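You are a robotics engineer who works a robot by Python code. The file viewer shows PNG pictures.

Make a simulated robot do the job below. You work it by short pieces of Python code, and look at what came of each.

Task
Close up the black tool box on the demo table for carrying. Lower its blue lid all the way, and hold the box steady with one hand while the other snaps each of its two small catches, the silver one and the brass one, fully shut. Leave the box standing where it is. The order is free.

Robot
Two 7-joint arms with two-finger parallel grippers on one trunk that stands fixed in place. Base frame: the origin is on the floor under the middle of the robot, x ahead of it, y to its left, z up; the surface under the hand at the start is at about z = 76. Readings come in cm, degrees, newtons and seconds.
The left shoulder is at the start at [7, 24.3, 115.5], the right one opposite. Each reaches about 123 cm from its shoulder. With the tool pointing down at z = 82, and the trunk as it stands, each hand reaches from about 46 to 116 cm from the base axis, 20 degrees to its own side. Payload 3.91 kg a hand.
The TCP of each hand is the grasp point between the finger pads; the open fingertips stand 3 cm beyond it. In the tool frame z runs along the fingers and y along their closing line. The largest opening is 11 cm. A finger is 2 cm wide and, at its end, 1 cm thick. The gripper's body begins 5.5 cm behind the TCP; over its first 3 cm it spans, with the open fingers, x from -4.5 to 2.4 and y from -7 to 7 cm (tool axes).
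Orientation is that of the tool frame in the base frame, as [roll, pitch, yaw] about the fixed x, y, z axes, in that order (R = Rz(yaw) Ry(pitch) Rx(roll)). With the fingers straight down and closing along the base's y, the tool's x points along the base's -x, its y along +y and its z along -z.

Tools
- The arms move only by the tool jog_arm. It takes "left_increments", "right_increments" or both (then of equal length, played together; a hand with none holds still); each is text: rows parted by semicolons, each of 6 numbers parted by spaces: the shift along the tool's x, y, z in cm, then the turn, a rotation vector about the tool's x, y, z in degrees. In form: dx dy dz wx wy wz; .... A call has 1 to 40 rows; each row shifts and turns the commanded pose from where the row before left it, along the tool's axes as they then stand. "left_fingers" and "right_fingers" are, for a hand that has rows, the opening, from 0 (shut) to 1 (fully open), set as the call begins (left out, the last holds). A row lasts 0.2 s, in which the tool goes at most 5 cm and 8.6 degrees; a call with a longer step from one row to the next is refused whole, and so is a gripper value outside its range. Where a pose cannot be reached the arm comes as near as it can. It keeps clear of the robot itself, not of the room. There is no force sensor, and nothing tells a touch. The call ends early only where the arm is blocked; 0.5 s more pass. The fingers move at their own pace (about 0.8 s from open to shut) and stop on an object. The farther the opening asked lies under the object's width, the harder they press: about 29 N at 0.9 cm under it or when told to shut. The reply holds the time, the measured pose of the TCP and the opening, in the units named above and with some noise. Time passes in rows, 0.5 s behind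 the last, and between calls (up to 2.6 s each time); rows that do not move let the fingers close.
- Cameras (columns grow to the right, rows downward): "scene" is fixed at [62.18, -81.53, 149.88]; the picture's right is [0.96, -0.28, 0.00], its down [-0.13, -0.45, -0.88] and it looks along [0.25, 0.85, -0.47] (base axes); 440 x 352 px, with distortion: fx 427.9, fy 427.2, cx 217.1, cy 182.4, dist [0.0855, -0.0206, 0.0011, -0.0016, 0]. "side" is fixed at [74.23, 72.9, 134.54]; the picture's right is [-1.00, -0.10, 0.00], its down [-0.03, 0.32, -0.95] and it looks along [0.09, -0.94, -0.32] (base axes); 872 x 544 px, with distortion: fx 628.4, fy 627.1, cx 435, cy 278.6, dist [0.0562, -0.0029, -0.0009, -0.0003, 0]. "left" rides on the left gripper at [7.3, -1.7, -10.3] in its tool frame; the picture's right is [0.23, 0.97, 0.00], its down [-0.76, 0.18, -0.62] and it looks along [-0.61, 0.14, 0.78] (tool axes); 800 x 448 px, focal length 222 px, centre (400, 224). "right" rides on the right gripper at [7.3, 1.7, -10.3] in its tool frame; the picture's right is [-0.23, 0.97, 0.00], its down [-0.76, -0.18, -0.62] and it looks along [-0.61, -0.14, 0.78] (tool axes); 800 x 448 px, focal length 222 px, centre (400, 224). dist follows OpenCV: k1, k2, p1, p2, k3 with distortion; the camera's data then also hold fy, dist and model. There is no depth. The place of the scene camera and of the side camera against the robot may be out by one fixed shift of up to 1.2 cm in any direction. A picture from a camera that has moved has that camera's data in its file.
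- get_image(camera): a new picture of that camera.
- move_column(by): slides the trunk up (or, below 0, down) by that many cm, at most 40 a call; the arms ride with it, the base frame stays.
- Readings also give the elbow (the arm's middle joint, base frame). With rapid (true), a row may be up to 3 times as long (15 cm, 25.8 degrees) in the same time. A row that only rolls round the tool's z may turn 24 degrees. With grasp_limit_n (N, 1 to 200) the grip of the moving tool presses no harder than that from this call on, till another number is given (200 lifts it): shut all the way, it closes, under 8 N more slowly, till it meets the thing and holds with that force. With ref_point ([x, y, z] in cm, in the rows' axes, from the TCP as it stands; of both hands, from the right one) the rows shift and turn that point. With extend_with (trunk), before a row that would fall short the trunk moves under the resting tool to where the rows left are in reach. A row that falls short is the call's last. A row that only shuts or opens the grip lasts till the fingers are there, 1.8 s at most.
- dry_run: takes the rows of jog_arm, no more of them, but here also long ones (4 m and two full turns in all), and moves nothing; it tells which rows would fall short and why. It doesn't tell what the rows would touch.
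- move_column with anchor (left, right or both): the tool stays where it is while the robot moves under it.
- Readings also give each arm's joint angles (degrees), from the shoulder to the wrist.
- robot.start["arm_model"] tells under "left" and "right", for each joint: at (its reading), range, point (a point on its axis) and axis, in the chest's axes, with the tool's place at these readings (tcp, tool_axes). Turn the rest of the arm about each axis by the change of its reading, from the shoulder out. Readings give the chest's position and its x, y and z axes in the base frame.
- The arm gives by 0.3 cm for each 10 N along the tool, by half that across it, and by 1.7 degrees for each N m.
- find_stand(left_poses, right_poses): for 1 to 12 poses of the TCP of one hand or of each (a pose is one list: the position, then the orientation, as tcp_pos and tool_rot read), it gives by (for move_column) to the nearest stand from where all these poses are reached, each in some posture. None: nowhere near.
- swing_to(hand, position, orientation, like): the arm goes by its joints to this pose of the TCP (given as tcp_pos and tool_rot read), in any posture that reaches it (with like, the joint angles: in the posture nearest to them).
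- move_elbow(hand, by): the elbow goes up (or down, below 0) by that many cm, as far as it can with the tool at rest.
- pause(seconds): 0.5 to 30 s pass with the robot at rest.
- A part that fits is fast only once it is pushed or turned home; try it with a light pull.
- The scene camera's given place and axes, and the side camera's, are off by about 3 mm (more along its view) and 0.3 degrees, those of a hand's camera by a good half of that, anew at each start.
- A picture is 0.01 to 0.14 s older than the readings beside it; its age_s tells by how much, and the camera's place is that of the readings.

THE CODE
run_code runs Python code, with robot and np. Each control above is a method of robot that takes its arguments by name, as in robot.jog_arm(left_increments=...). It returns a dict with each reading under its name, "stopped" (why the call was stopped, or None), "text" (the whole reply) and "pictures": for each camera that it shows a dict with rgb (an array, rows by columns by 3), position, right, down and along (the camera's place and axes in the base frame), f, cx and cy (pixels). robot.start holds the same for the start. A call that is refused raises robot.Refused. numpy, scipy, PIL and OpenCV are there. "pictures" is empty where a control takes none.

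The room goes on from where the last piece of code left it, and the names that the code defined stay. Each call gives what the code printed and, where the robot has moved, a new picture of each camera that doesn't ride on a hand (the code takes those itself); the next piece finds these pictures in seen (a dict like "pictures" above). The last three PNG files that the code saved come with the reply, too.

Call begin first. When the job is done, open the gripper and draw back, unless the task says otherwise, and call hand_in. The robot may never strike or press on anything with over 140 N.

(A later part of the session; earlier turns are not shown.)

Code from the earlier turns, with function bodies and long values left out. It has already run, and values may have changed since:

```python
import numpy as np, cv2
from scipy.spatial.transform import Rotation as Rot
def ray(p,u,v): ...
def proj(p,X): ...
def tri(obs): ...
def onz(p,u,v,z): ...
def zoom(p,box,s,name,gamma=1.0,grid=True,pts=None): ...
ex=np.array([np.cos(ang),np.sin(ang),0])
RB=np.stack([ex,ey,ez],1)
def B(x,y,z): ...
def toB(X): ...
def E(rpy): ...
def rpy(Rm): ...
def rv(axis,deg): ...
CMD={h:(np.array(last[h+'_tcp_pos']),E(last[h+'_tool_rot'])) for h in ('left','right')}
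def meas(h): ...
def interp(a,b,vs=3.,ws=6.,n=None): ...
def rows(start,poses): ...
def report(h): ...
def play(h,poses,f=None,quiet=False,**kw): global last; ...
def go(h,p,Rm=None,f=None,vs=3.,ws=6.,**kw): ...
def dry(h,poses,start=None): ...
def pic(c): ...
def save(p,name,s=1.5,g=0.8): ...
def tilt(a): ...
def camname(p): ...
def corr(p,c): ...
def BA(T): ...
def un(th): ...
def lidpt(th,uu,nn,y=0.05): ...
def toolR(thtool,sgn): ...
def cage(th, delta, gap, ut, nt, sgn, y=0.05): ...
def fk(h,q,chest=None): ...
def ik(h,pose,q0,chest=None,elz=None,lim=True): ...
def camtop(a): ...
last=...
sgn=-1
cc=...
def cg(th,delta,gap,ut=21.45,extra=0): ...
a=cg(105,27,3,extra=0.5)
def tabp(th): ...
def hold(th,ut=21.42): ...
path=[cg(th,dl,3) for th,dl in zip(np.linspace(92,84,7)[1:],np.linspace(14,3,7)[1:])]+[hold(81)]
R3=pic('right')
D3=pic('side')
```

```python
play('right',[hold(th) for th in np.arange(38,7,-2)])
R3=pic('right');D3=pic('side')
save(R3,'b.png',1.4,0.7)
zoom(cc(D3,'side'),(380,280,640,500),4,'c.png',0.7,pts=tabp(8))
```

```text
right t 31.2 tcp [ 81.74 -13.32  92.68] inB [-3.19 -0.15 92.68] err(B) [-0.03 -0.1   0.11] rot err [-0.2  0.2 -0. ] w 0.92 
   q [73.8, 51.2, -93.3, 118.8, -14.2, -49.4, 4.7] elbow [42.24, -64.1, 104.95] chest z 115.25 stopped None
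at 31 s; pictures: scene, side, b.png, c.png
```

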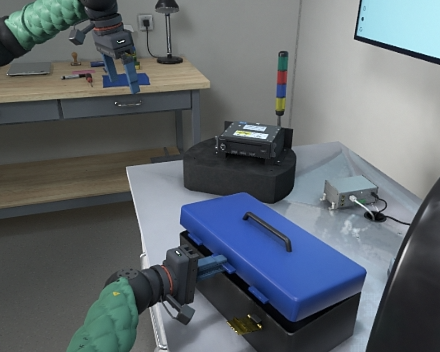

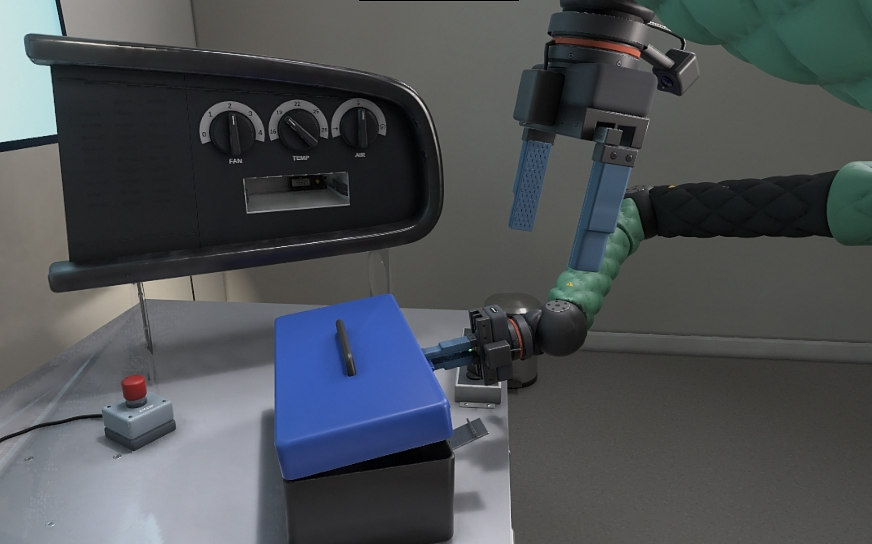

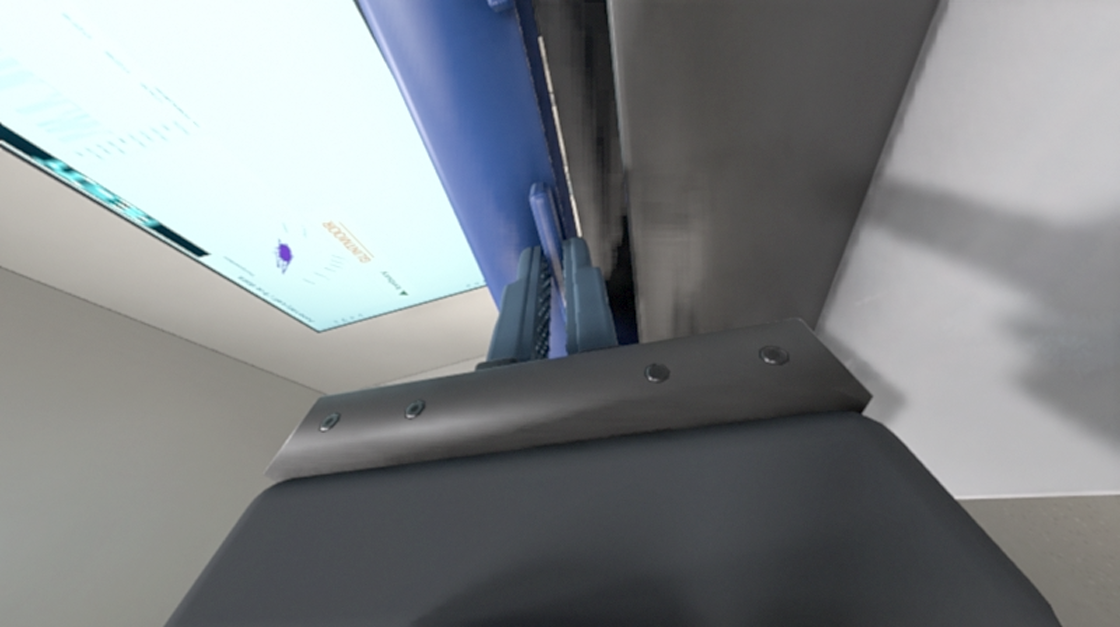

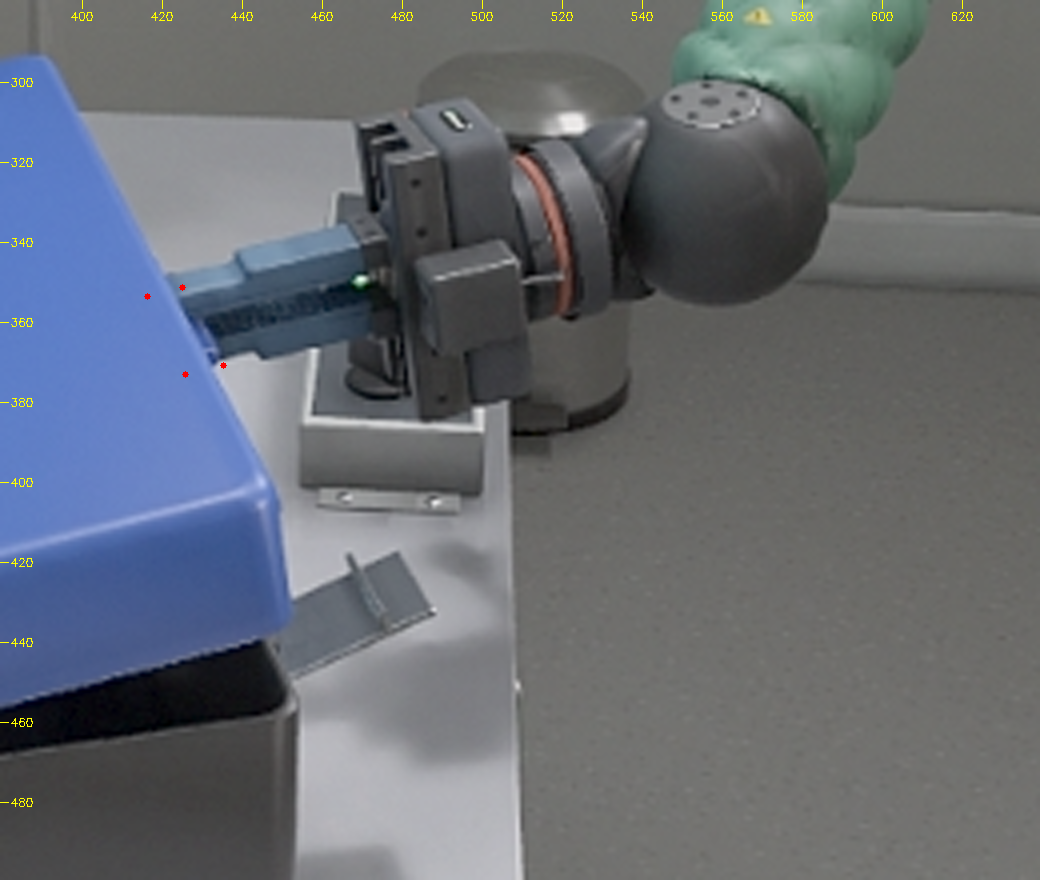

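```python
play('right',[hold(th,21.55) for th in [7,6,5,4,3,2.2,1.5,1,0.5,0,-0.3]])
R3=pic('right');D3=pic('side')
zoom(cc(R3,'right'),(280,0,520,260),4,'b.png',0.7,pts=tabp(0))
zoom(cc(D3,'side'),(260,280,520,544),4,'c.png',0.7,pts=tabp(0))
```

```text
right t 34.2 tcp [ 81.21 -13.41  89.17] inB [-3.72 -0.06 89.17] err(B) [-0.09 -0.01  0.12] rot err [0.1 0.2 0. ] w 0.93 
   q [65.5, 50.5, -90.4, 116.2, -32.4, -49.4, 13.9] elbow [40.95, -63.64, 100.15] chest z 115.42 stopped None
at 34 s; pictures: scene, side, b.png, c.png
```

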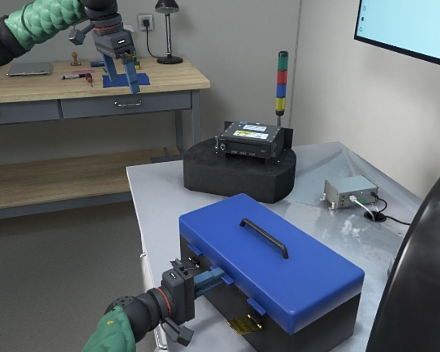

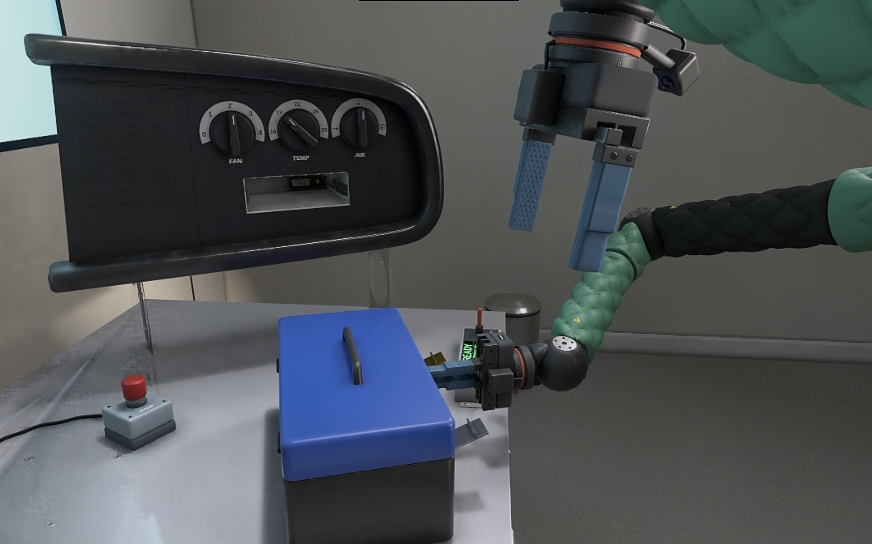

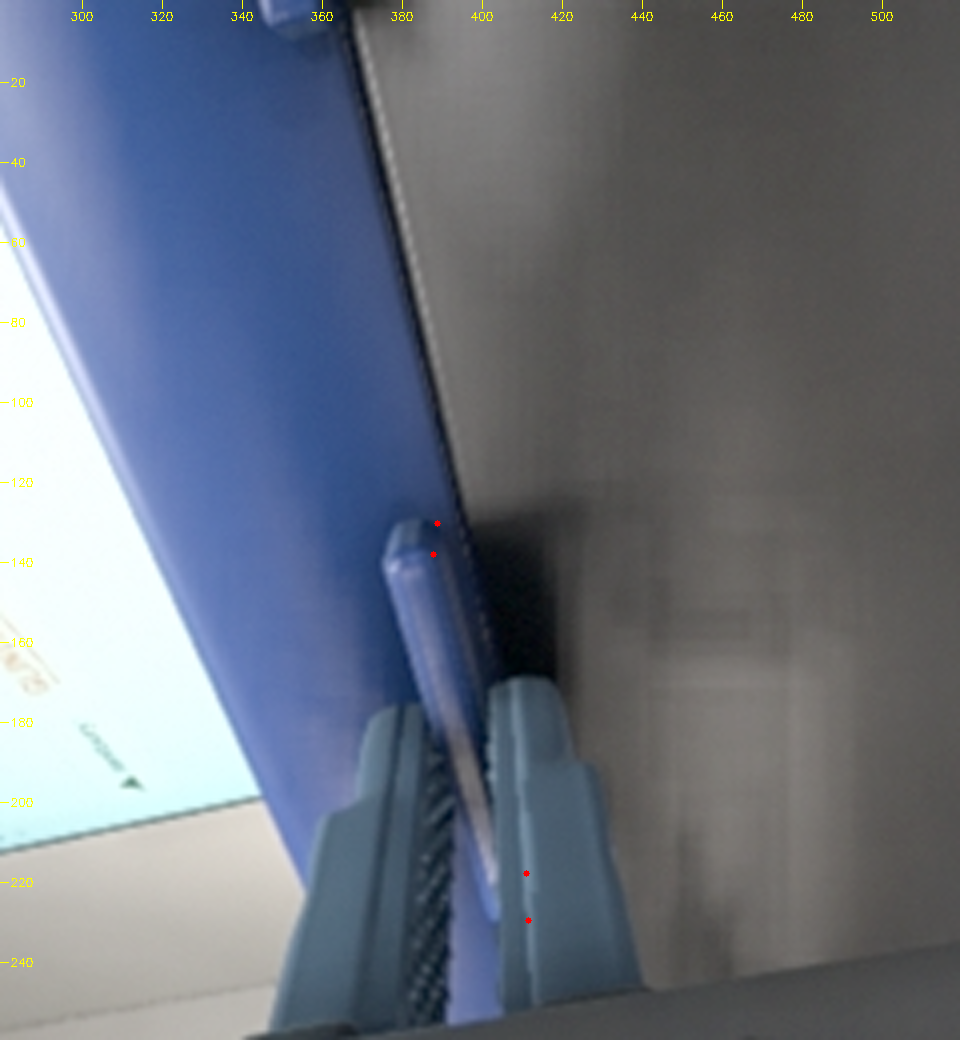

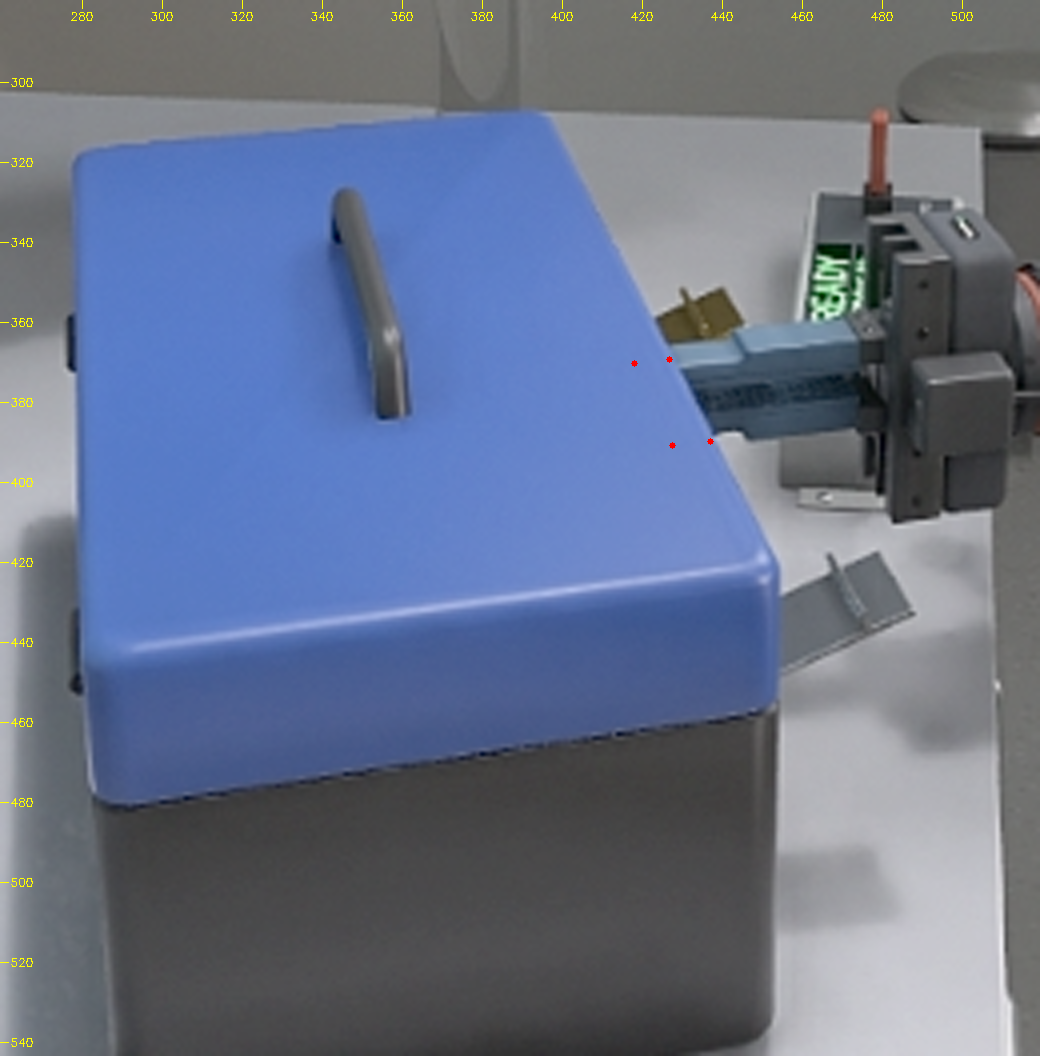

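```python
play('right',[CMD['right']]*2,f=2.5/11)
go('right',CMD['right'][0]-3*ex,vs=1)
go('right',B(-12,0,95),toolR(20,sgn),vs=2,ws=4)
R4=pic('right');R4['name']='right'
save(R4,'a.png',1.4,0.7)
# left hand: fingers down (slightly tilted), closing along ex
for sg in (1,-1):
    tl=(B(10.3,0,108),toolR(90,sg))
    print(sg,toolR(90,sg)[:,0]);dry('left',interp(CMD['left'],tl,5,8)+[(B(10.3,0,96),toolR(90,sg))])
    print(ik('left',(B(10.3,0,96),toolR(90,sg)),last['left_joint angles'],None,120))
```

```text
right t 35.8 tcp [ 81.13 -13.42  89.15] inB [-3.8  -0.04 89.15] err(B) [-0.17  0.01  0.1 ] rot err [0.1 0.2 0. ] w 2.51 
   q [65.4, 50.5, -90.4, 116.2, -32.5, -49.5, 13.9] elbow [40.95, -63.64, 100.15] chest z 115.41 stopped None
right t 37.0 tcp [ 78.53 -14.5   89.14] inB [-6.61 -0.21 89.14] err(B) [ 0.02 -0.16  0.09] rot err [0.1 0.2 0. ] w 2.51 
   q [64.6, 52.8, -90.8, 119.6, -33.3, -50.8, 13.8] elbow [39.12, -65.17, 99.96] chest z 115.39 stopped None
right t 38.6 tcp [ 73.25 -16.05  95.06] inB [-12.1    0.06  95.06] err(B) [-0.1   0.06  0.06] rot err [ 0.2 -0.  -0.1] w 2.51 
   q [79.7, 58.1, -95.9, 130.5, 4.9, -54.0, -4.9] elbow [38.22, -68.05, 109.25] chest z 115.37 stopped None
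1 [-0.33  0.94  0.  ]
every row is in reach
(array([  95.37,    7.65, -101.18,   60.33,   99.87,  -83.71,  -19.18]), np.float64(0.0017179313054591725), array([ 60.7 ,  27.93, 119.85]))
-1 [ 0.33 -0.94  0.  ]
every row is in reach
(array([  95.45,    7.62, -101.34,   60.32,  100.02,  -83.62,  160.79]), np.float64(0.0008161440751459395), array([ 60.7 ,  27.92, 119.91]))
at 39 s; pictures: scene, side, a.png
```

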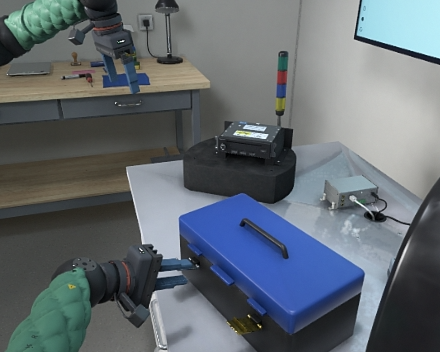

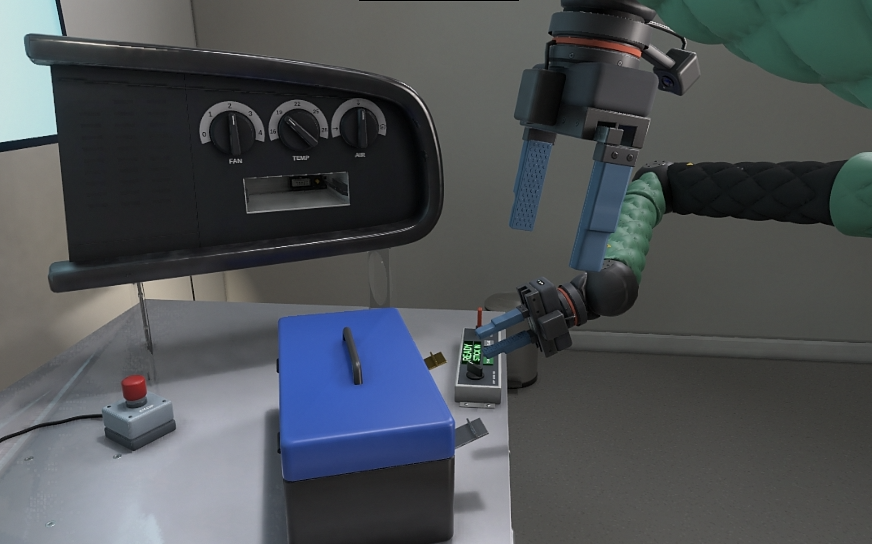

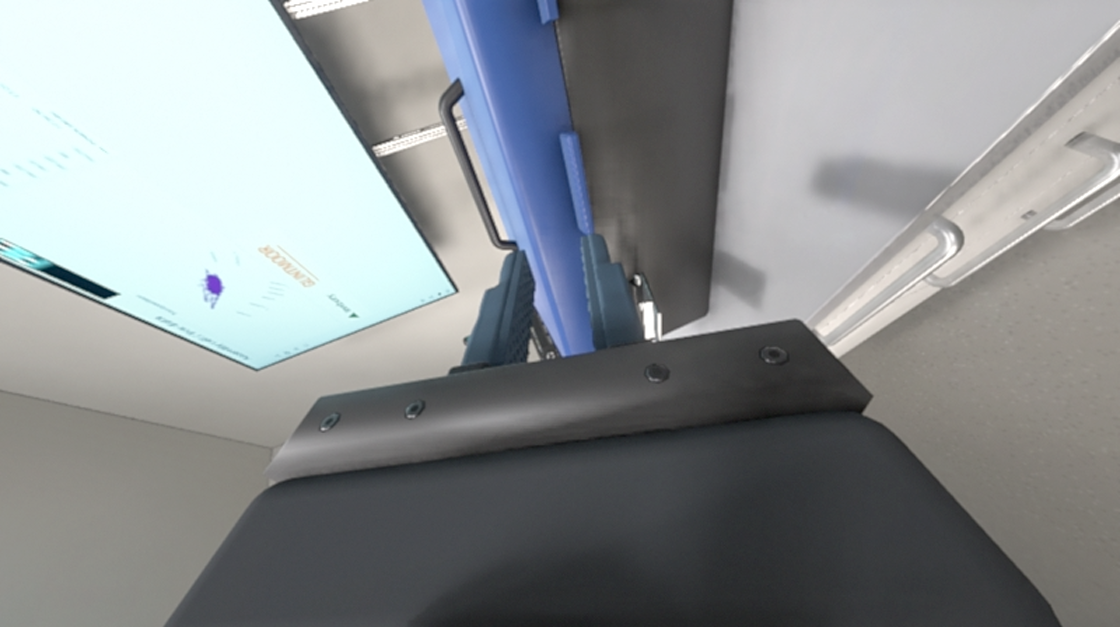

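```python
go('left',B(10.3,0,104),toolR(90,1),f=5/11,vs=3,ws=7)
L5=pic('left');L5['name']='left';D5=pic('side');S5=pic('scene')
save(L5,'a.png',1.5,0.7)
zoom(D5,(300,290,420,410),7,'b.png',0.7)
zoom(S5,(220,190,310,280),9,'c.png',0.7)
```

```text
left t 42.9 tcp [ 94.34  -8.72 103.78] inB [ 10.23   0.05 103.78] err(B) [-0.07  0.05 -0.22] rot err [ 0.  -0.1 -0. ] w 5.01 
   q [94.3, 9.7, -87.3, 63.6, 91.6, -94.4, -16.8] elbow [60.68, 29.61, 119.59] chest z 115.43 stopped None
at 43 s; pictures: scene, side, a.png, b.png, c.png
```

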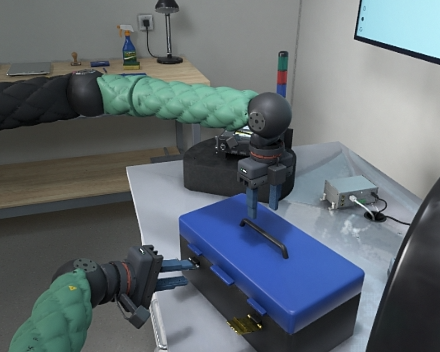

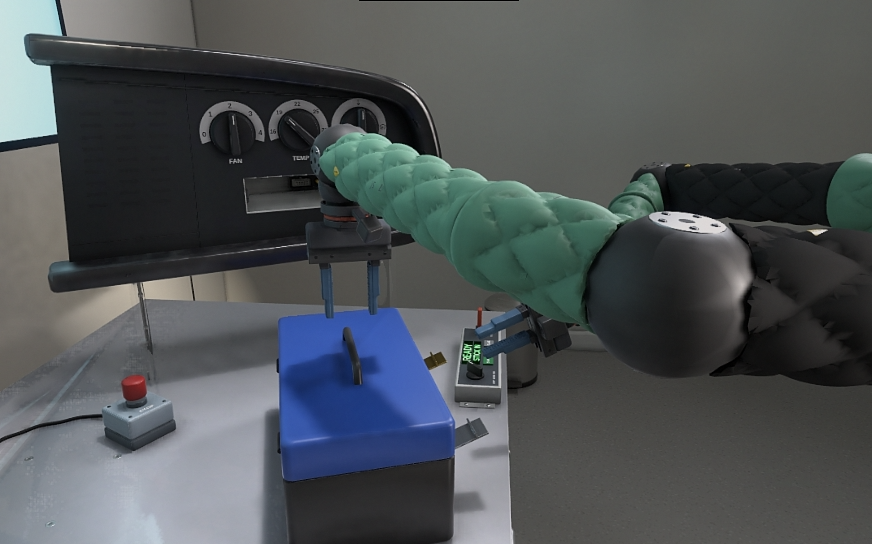

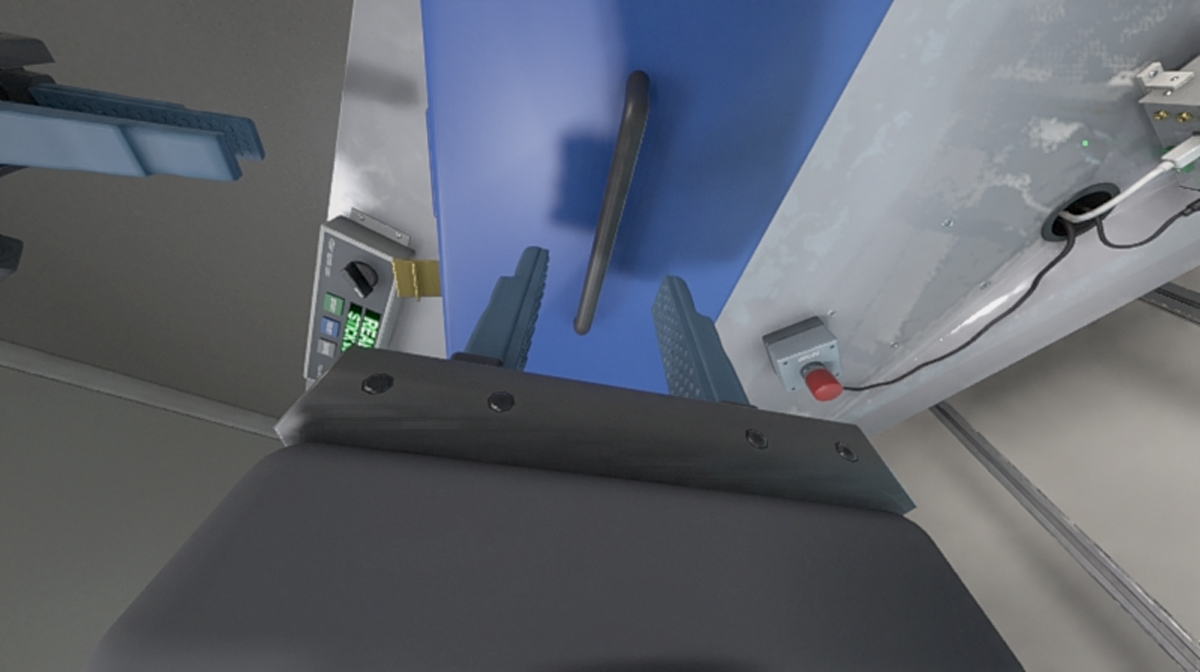

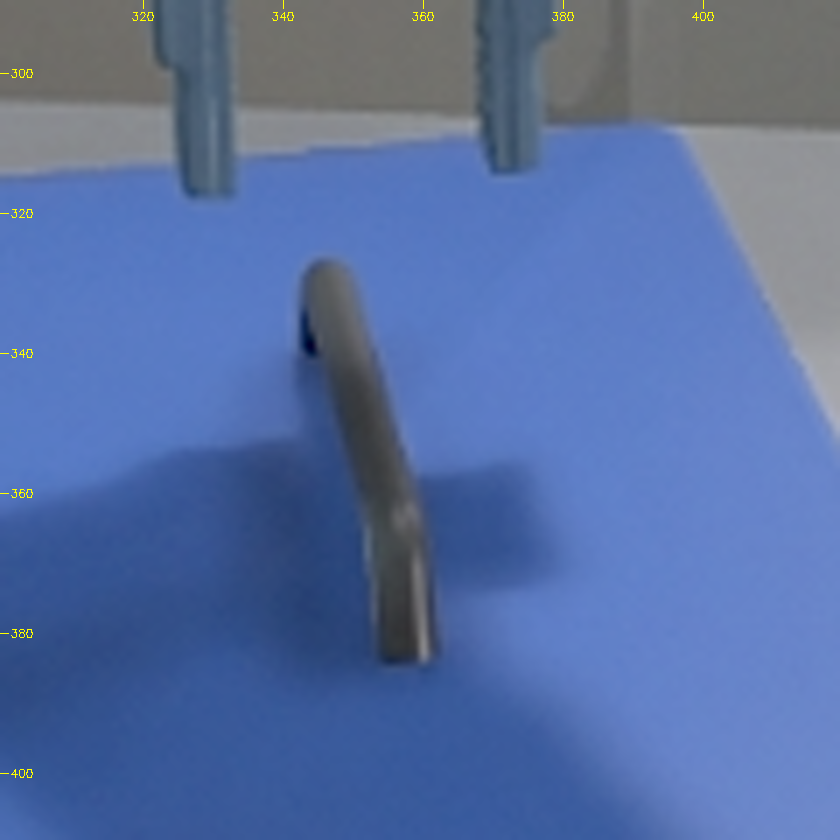

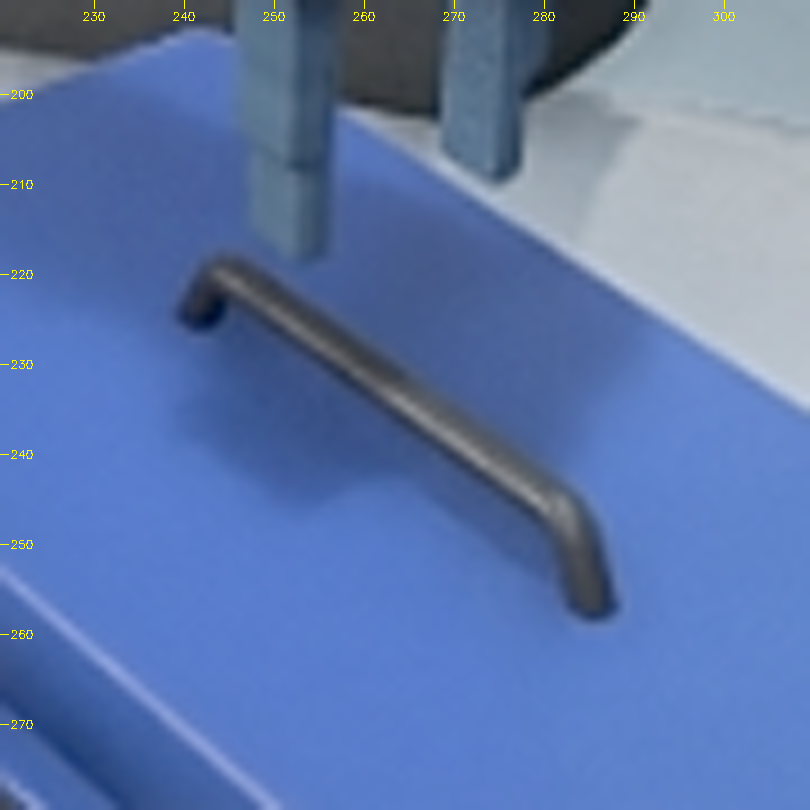

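```python
cD,cS,cL=cc(D5,'side'),cc(S5,'scene'),cc(L5,'left')
for n,o in {'footL':[(cD,357.8,382.5),(cS,241.8,224.5),(cL,425,54)],'footR':[(cD,345.8,339),(cS,285.3,256.8)],'bendR':[(cD,346.3,330.5),(cS,282.3,246),(cL,388,217)],'bendL':[(cD,356.5,365),(cS,244.8,220)]}.items():
    X,e=tri(o);print(n,toB(X),e)
# control box height
print('ctrl top corner', tri([(cD,499,384),(cL,214.5,150.5)]), tri([(cD,456,383),(cL,275,170)]))
print('knob',tri([(cD,474,367),(cL,238,186)]))
```

```text
footL [10.38  7.42 93.71] [0.02, 0.04, 0.06]
footR [10.42 -7.47 93.63] [0.03, 0.03]
bendR [10.41 -6.28 95.64] [0.04, 0.05, 0.04]
bendL [10.29  6.14 95.69] [0.05, 0.05]
ctrl top corner (array([ 72.79, -28.09,  80.38]), [0.12, 0.12]) (array([ 80.91, -26.55,  80.69]), [0.7, 0.7])
knob (array([ 77.38, -31.49,  81.84]), [0.08, 0.08])
at 43 s; pictures: none, as the robot has not moved
```

```python
go('left',B(10.37,0,99),f=3.5/11,vs=1.5)
go('left',B(10.37,0,96.95),vs=0.5)
play('left',[CMD['left']]*4,f=0,grasp_limit_n=29)
go('left',B(10.37,0,96.3),vs=0.15)
L6=pic('left');D6=pic('side')
save(L6,'a.png',1.3,0.7);zoom(D6,(260,260,520,544),3,'b.png',0.7)
```

```text
left t 44.7 tcp [94.46 -8.67 98.94] inB [10.35  0.06 98.94] err(B) [-0.02  0.06 -0.06] rot err [ 0.  -0.1 -0. ] w 3.53 
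   q [91.2, 9.9, -87.8, 64.0, 89.4, -92.3, -16.7] elbow [60.88, 30.05, 116.42] chest z 115.43 stopped None
left t 46.2 tcp [94.38 -8.73 96.91] inB [10.26  0.03 96.91] err(B) [-0.11  0.03 -0.04] rot err [ 0.1 -0.1 -0. ] w 3.53 
   q [89.7, 9.9, -88.3, 64.2, 88.4, -91.0, -16.6] elbow [61.03, 30.0, 116.02] chest z 115.93 stopped None
left t 47.3 tcp [94.51 -8.64 96.91] inB [10.41  0.07 96.91] err(B) [ 0.04  0.07 -0.04] rot err [ 0.1 -0.1 -0. ] w 1.14 
   q [89.7, 9.9, -88.3, 64.1, 88.4, -91.0, -16.6] elbow [60.95, 29.91, 115.75] chest z 115.92 stopped None
left t 48.4 tcp [94.51 -8.64 96.91] inB [10.41  0.07 96.91] err(B) [0.04 0.07 0.61] rot err [ 0.1 -0.1 -0. ] w 1.14 
   q [89.6, 9.8, -88.3, 63.8, 88.3, -91.0, -16.8] elbow [60.9, 29.68, 116.0] chest z 115.99 stopped None
at 48 s; pictures: scene, side, a.png, b.png
```

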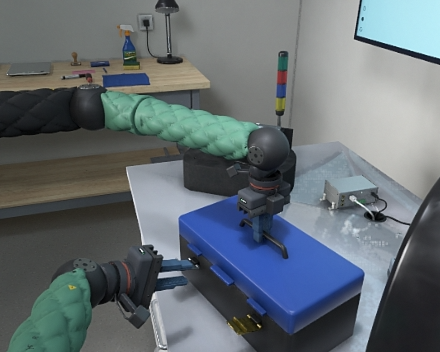

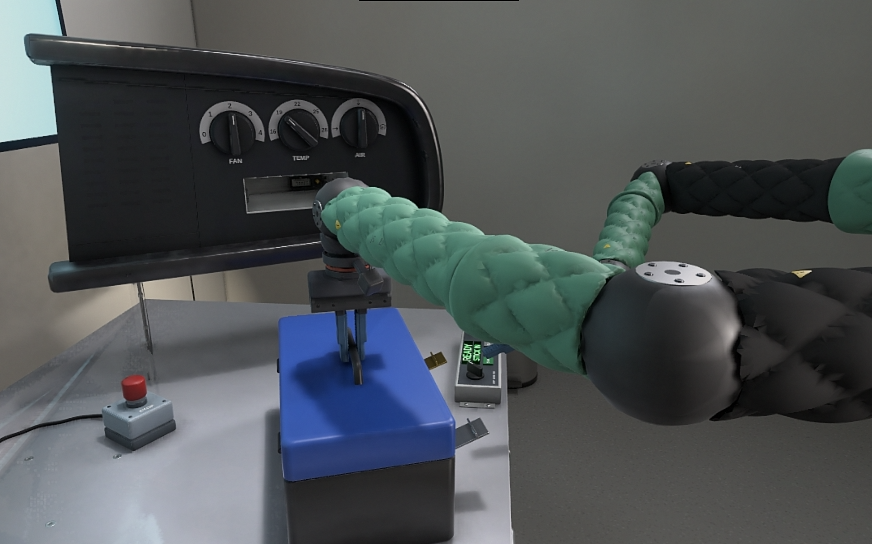

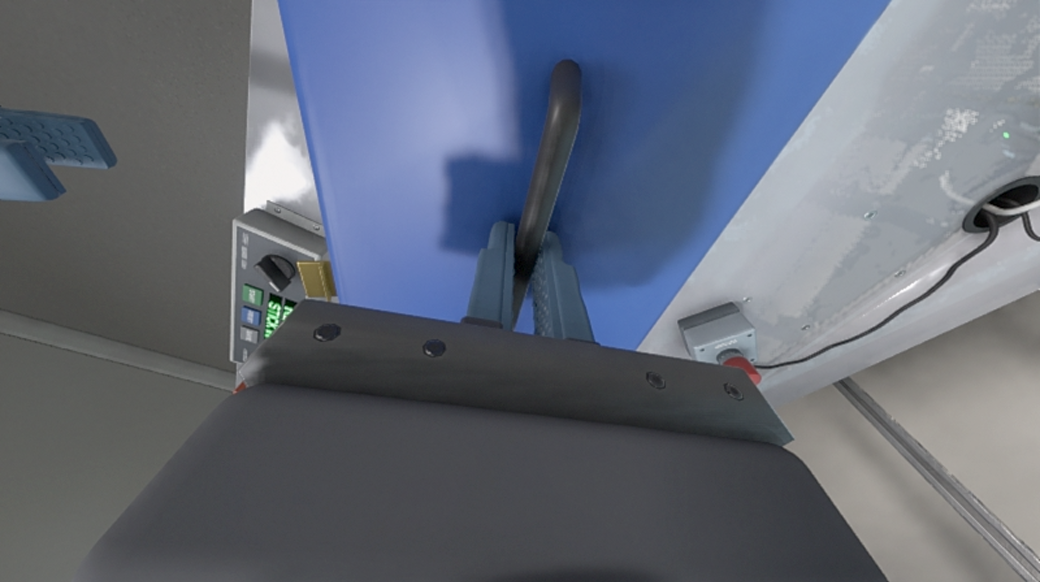

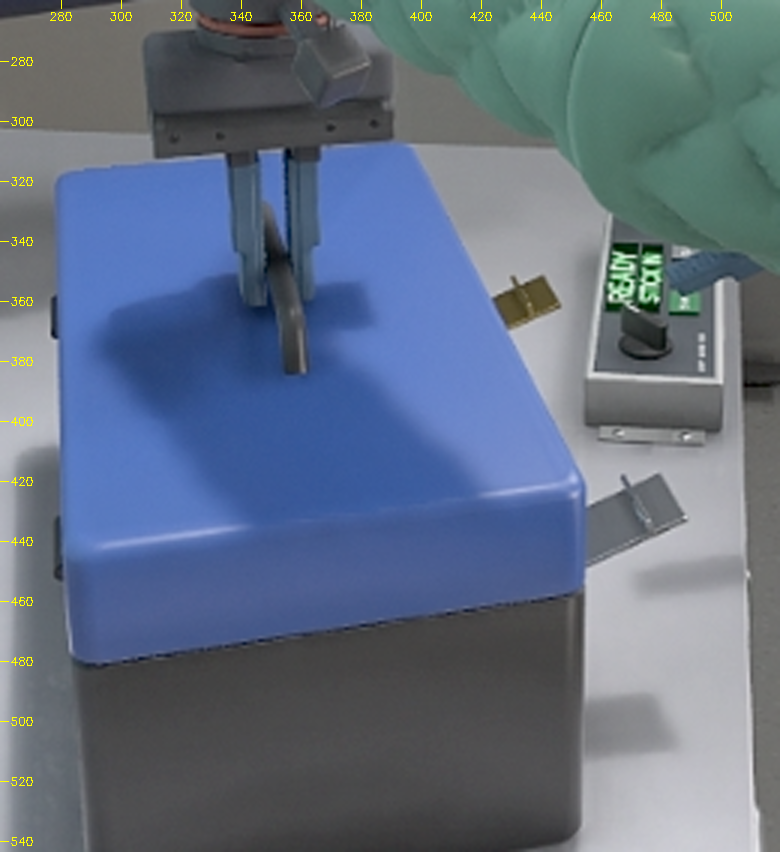

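```python
def edge(x,y,z,pitch):
    u,n=un(pitch);return (B(x,y,z)-1.0*n+3*u,toolR(pitch,sgn))
PX,PZ=-1.0,85.5
def arc(al,y,pitch,r=4.55):
    a=np.radians(al);return edge(PX-0.15-r*np.cos(a),y,PZ+r*np.sin(a),pitch)
ys=11.0
p0=edge(-11.1,ys,89.2,35);p1=edge(-9,ys,87.7,35);p2=edge(-5.5,ys,85.25,35)
r=dry('right',interp(CMD['right'],p0)+[p1,p2]+[arc(a,ys,35) for a in range(0,91,15)])
if 'every' in r['text']:
    play('right',interp(CMD['right'],p0,2,4)+interp(p0,p1,1),f=0,grasp_limit_n=200)
    report('left')
    R6=pic('right');R6['name']='right';D6=pic('side')
    def catchpts(yc,al):
        a=np.radians(al);return np.array([B(PX-r*np.cos(a),yc+dy,PZ+r*np.sin(a)) for r in (0,5.55) for dy in (-1.95,1.95)])
    zoom(cc(R6,'right'),(250,0,550,260),4,'a.png',0.7,pts=catchpts(ys,14.7))
    zoom(cc(D6,'side'),(420,360,560,480),7,'b.png',0.7,pts=catchpts(ys,14.7))
```

```text
every row is in reach
right t 51.5 tcp [69.81 -5.67 88.51] inB [-11.94  11.    88.51] err(B) [ 0.09 -0.   -0.09] rot err [ 0.2 -0.1 -0.1] w 0.0 
   q [79.1, 44.6, -98.9, 129.0, 17.6, -66.7, -6.8] elbow [47.14, -59.29, 108.1] chest z 116.29 stopped None
left t 51.5 tcp [94.5  -8.64 96.91] inB [10.4   0.07 96.91] err(B) [0.03 0.07 0.61] rot err [ 0.1 -0.2 -0. ] w 1.14 
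   q [89.5, 9.7, -88.3, 63.8, 88.1, -90.9, -16.7] elbow [60.94, 29.59, 115.97] chest z 116.29 stopped None
at 52 s; pictures: scene, side, a.png, b.png
```

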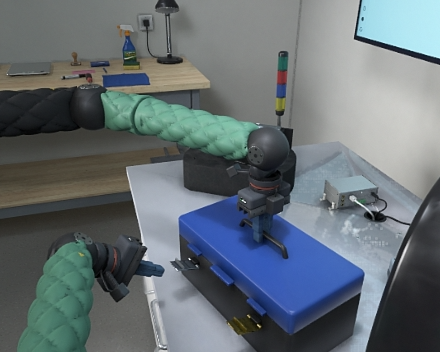

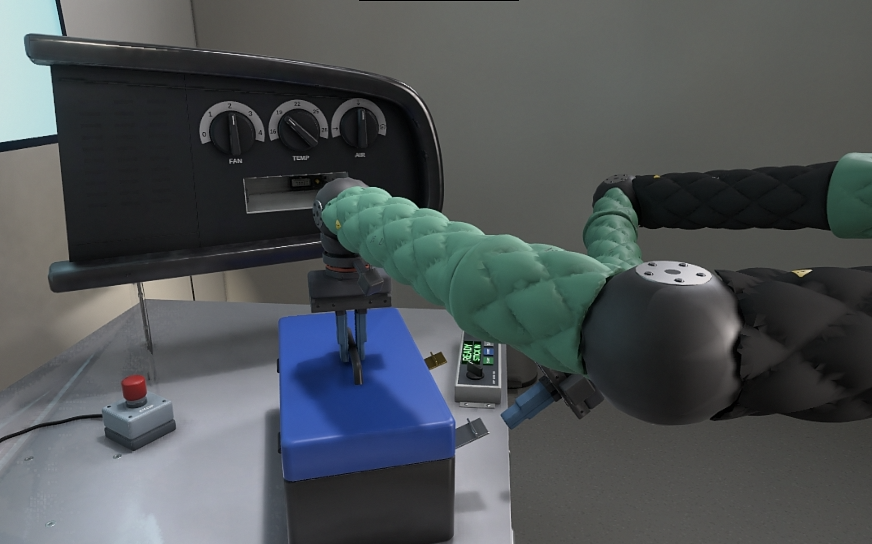

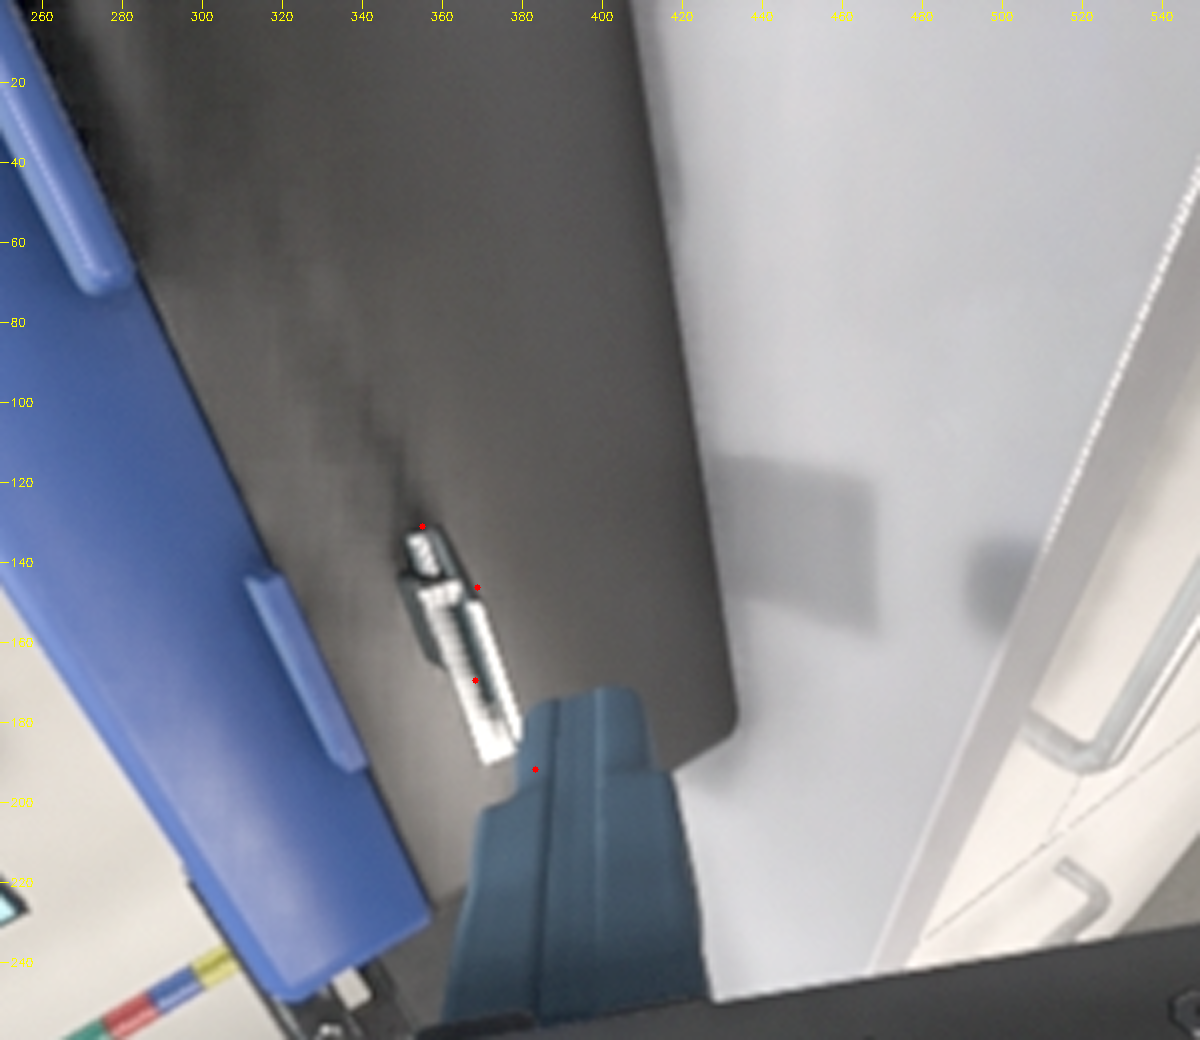

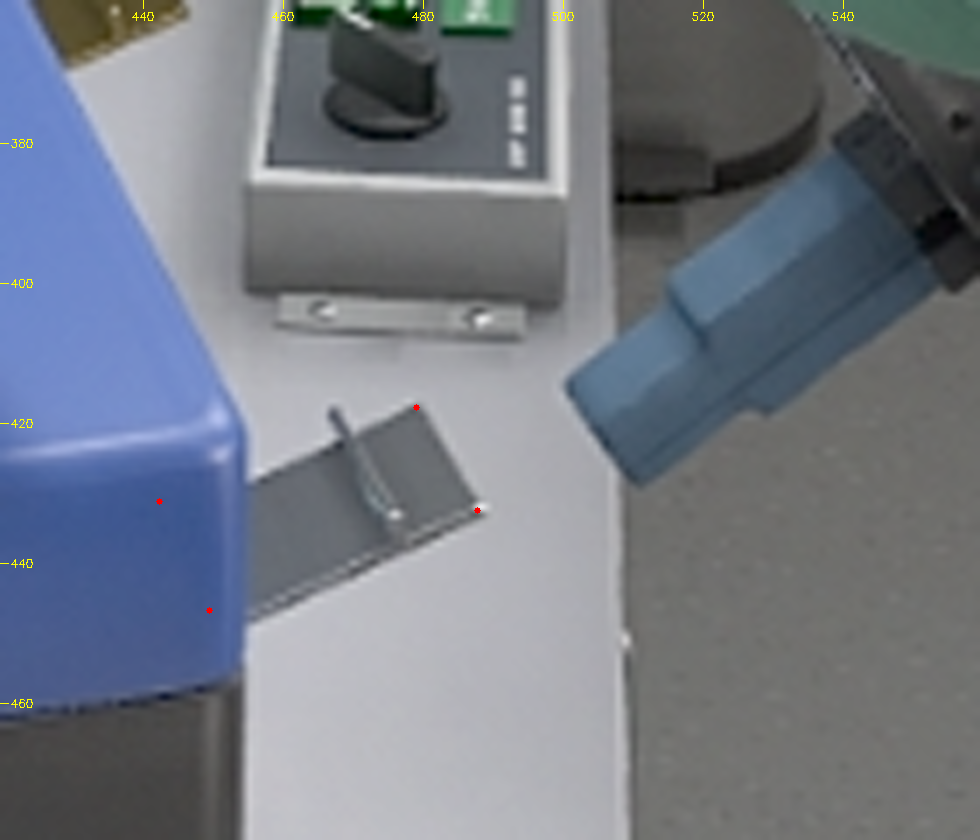

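```python
play('right',interp(CMD['right'],p2,0.8))
play('right',[arc(a,ys,35) for a in np.arange(0,66,5)])
report('left')
def look(yc,al,sidebox=(420,360,560,480)):
    global R6,D6,S6
    R6=pic('right');R6['name']='right';D6=pic('side');S6=pic('scene')
    zoom(cc(R6,'right'),(300,60,500,260),5,'a.png',0.7,pts=catchpts(yc,al))
    zoom(cc(D6,'side'),sidebox,6,'b.png',0.7,pts=catchpts(yc,al))
    zoom(cc(S6,'scene'),(140,220,300,352),6,'c.png',0.7)
look(ys,65)
```

```text
right t 53.2 tcp [73.1  -4.56 86.21] inB [-8.47 10.96 86.21] err(B) [ 0.07 -0.04  0.06] rot err [ 0.2 -0.1 -0.1] w 0.0 
   q [77.5, 42.4, -98.8, 123.8, 16.6, -63.9, -7.3] elbow [48.43, -57.9, 106.55] chest z 116.29 stopped None
right t 56.4 tcp [75.34 -3.77 90.72] inB [-6.09 10.97 90.72] err(B) [ 0.01 -0.03  0.19] rot err [ 0.3 -0.1 -0.1] w 0.0 
   q [80.7, 41.4, -96.5, 122.5, 22.3, -64.0, -10.0] elbow [49.46, -57.04, 108.81] chest z 116.29 stopped None
left t 56.4 tcp [94.5  -8.64 96.9 ] inB [10.4   0.07 96.9 ] err(B) [0.03 0.07 0.6 ] rot err [ 0.1 -0.2 -0. ] w 1.14 
   q [89.5, 9.7, -88.3, 63.9, 88.1, -90.9, -16.7] elbow [60.94, 29.59, 115.97] chest z 116.29 stopped None
at 56 s; pictures: scene, side, a.png, b.png, c.png
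```

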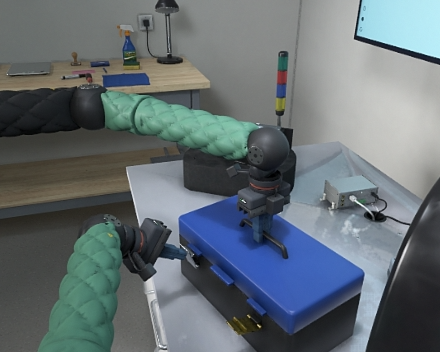

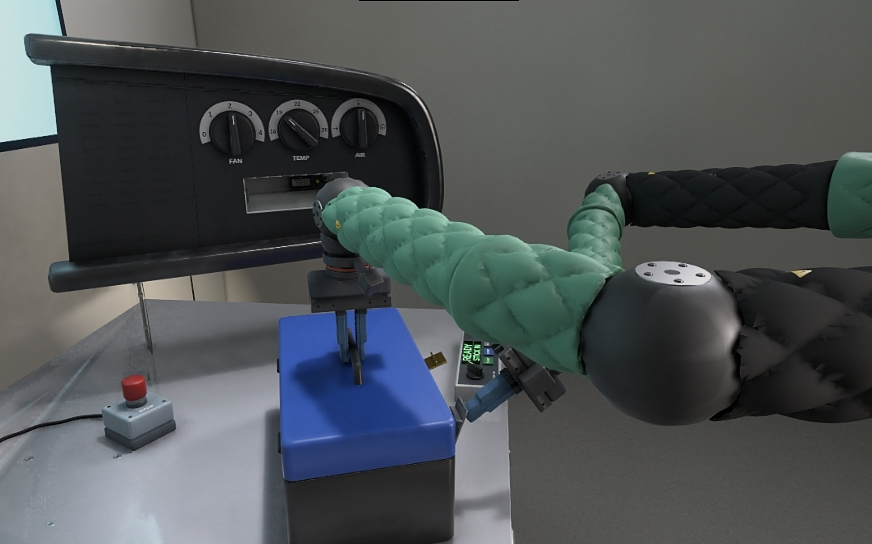

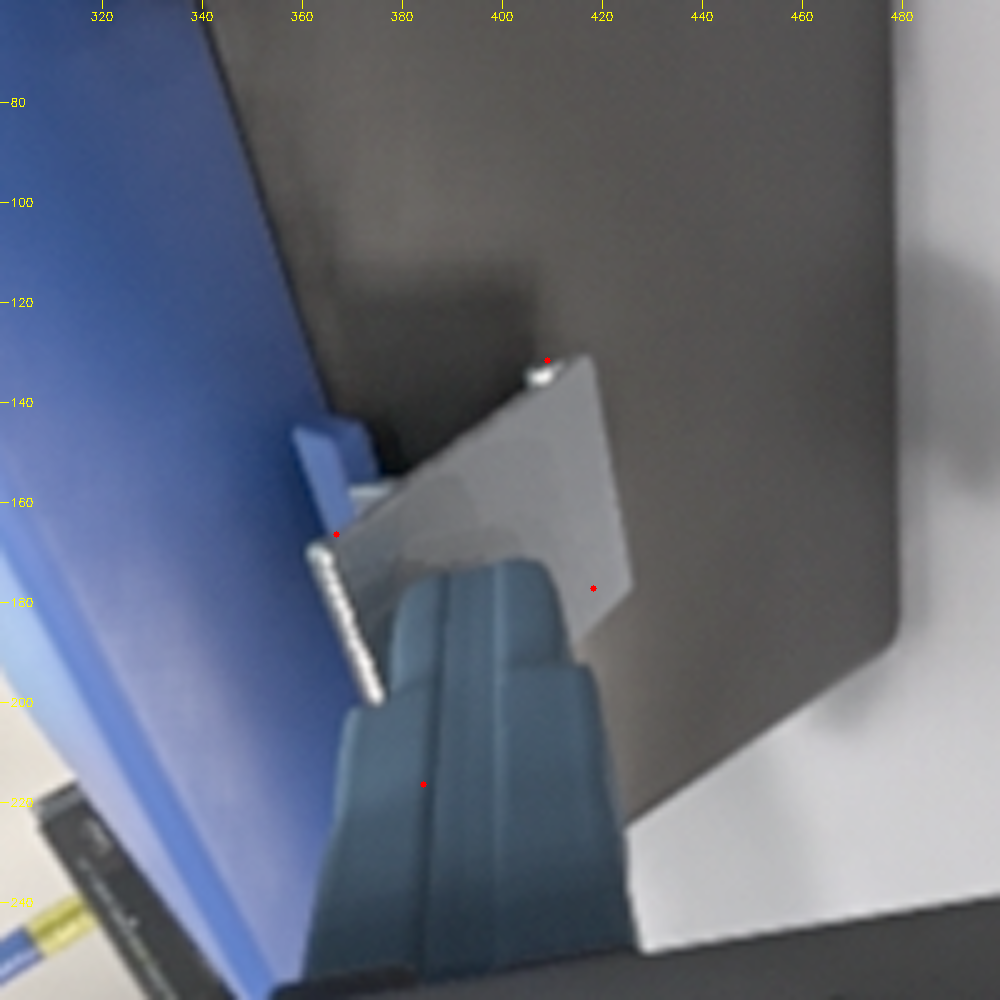

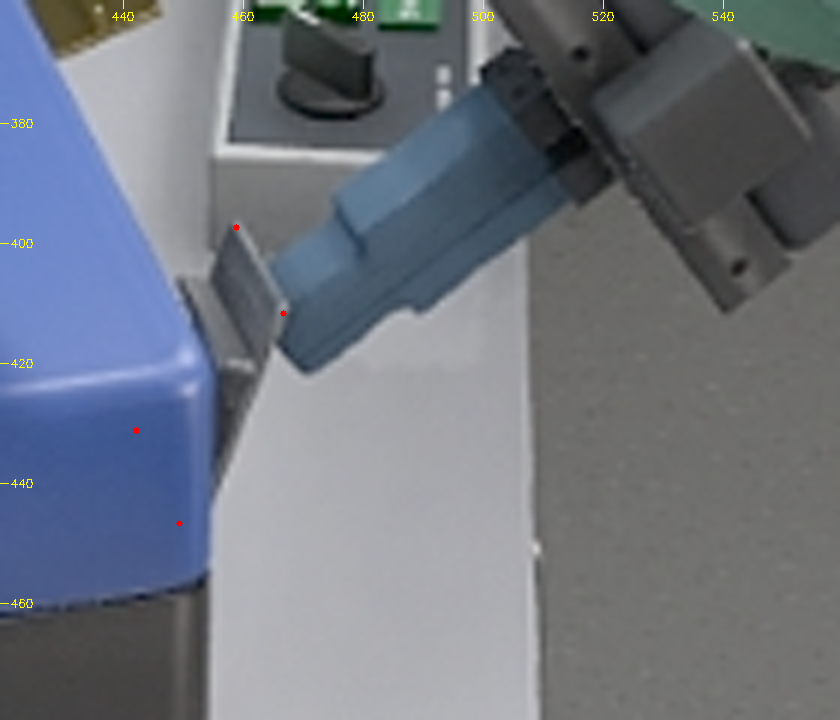

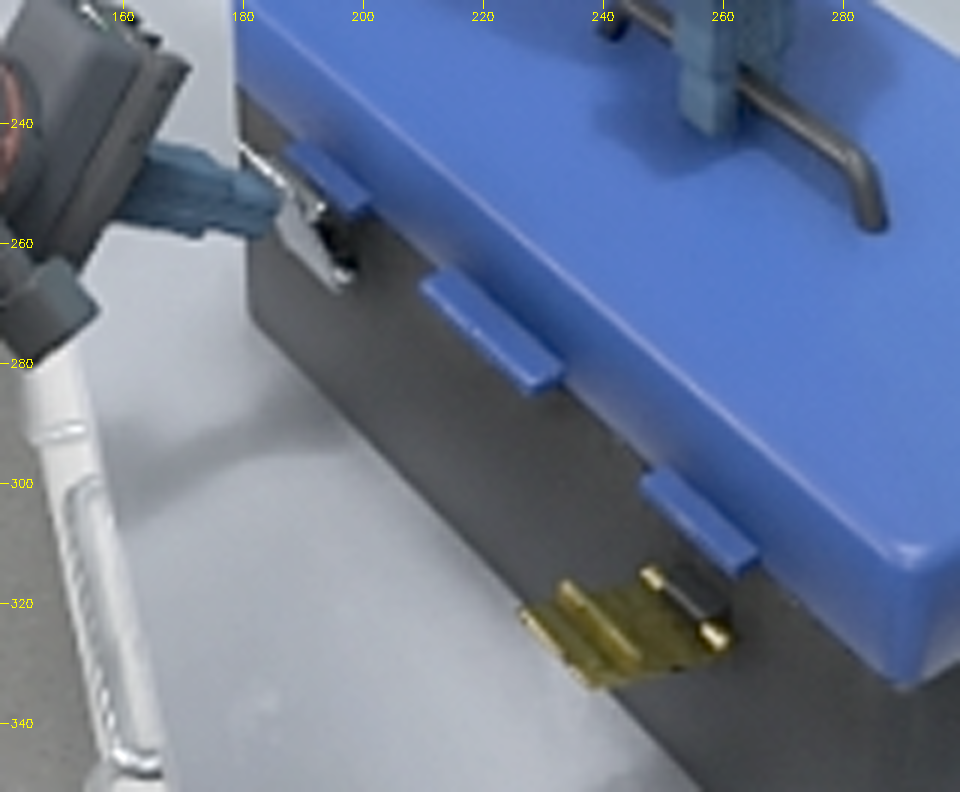

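```python
def both():
    for h in ('right','left'):
        p,Rm=meas(h);c,C=CMD[h]
        print('  ',h,toB(p),'err',RB.T@(p-c),'rot',np.degrees(Rot.from_matrix(RB.T@Rm@C.T@RB).as_rotvec()),end=' | ')
    print()
for a in (72,78,82,86,90):
    play('right',interp(CMD['right'],arc(a,ys,35),0.25),quiet=True);print(a,end='');both()
look(ys,90)
```

```text
72   right [-5.64 10.92 90.9 ] err [-0.05 -0.08  0.17] rot [ 0.2 -0.1 -0.1] |    left [10.4   0.07 96.9 ] err [0.03 0.07 0.6 ] rot [ 0.1 -0.2 -0. ] | 
78   right [-5.12 11.02 90.89] err [0.01 0.02 0.04] rot [ 0.2 -0.1 -0.1] |    left [10.4   0.07 96.9 ] err [0.03 0.07 0.6 ] rot [ 0.1 -0.2 -0. ] | 
82   right [-4.85 10.99 90.99] err [-0.03 -0.01  0.08] rot [ 0.2 -0.1 -0.1] |    left [10.4   0.07 96.9 ] err [0.03 0.07 0.6 ] rot [ 0.1 -0.2 -0. ] | 
86   right [-4.64 10.98 91.01] err [-0.14 -0.02  0.07] rot [ 0.3 -0.1 -0.1] |    left [10.4   0.07 96.9 ] err [0.03 0.07 0.6 ] rot [ 0.  -0.2 -0. ] | 
90   right [-4.44 11.08 91.14] err [-0.26  0.08  0.19] rot [0.3 0.  0.1] |    left [10.4   0.07 96.9 ] err [0.03 0.07 0.6 ] rot [ 0.1 -0.2 -0. ] |
at 60 s; pictures: scene, side, a.png, b.png, c.png
```

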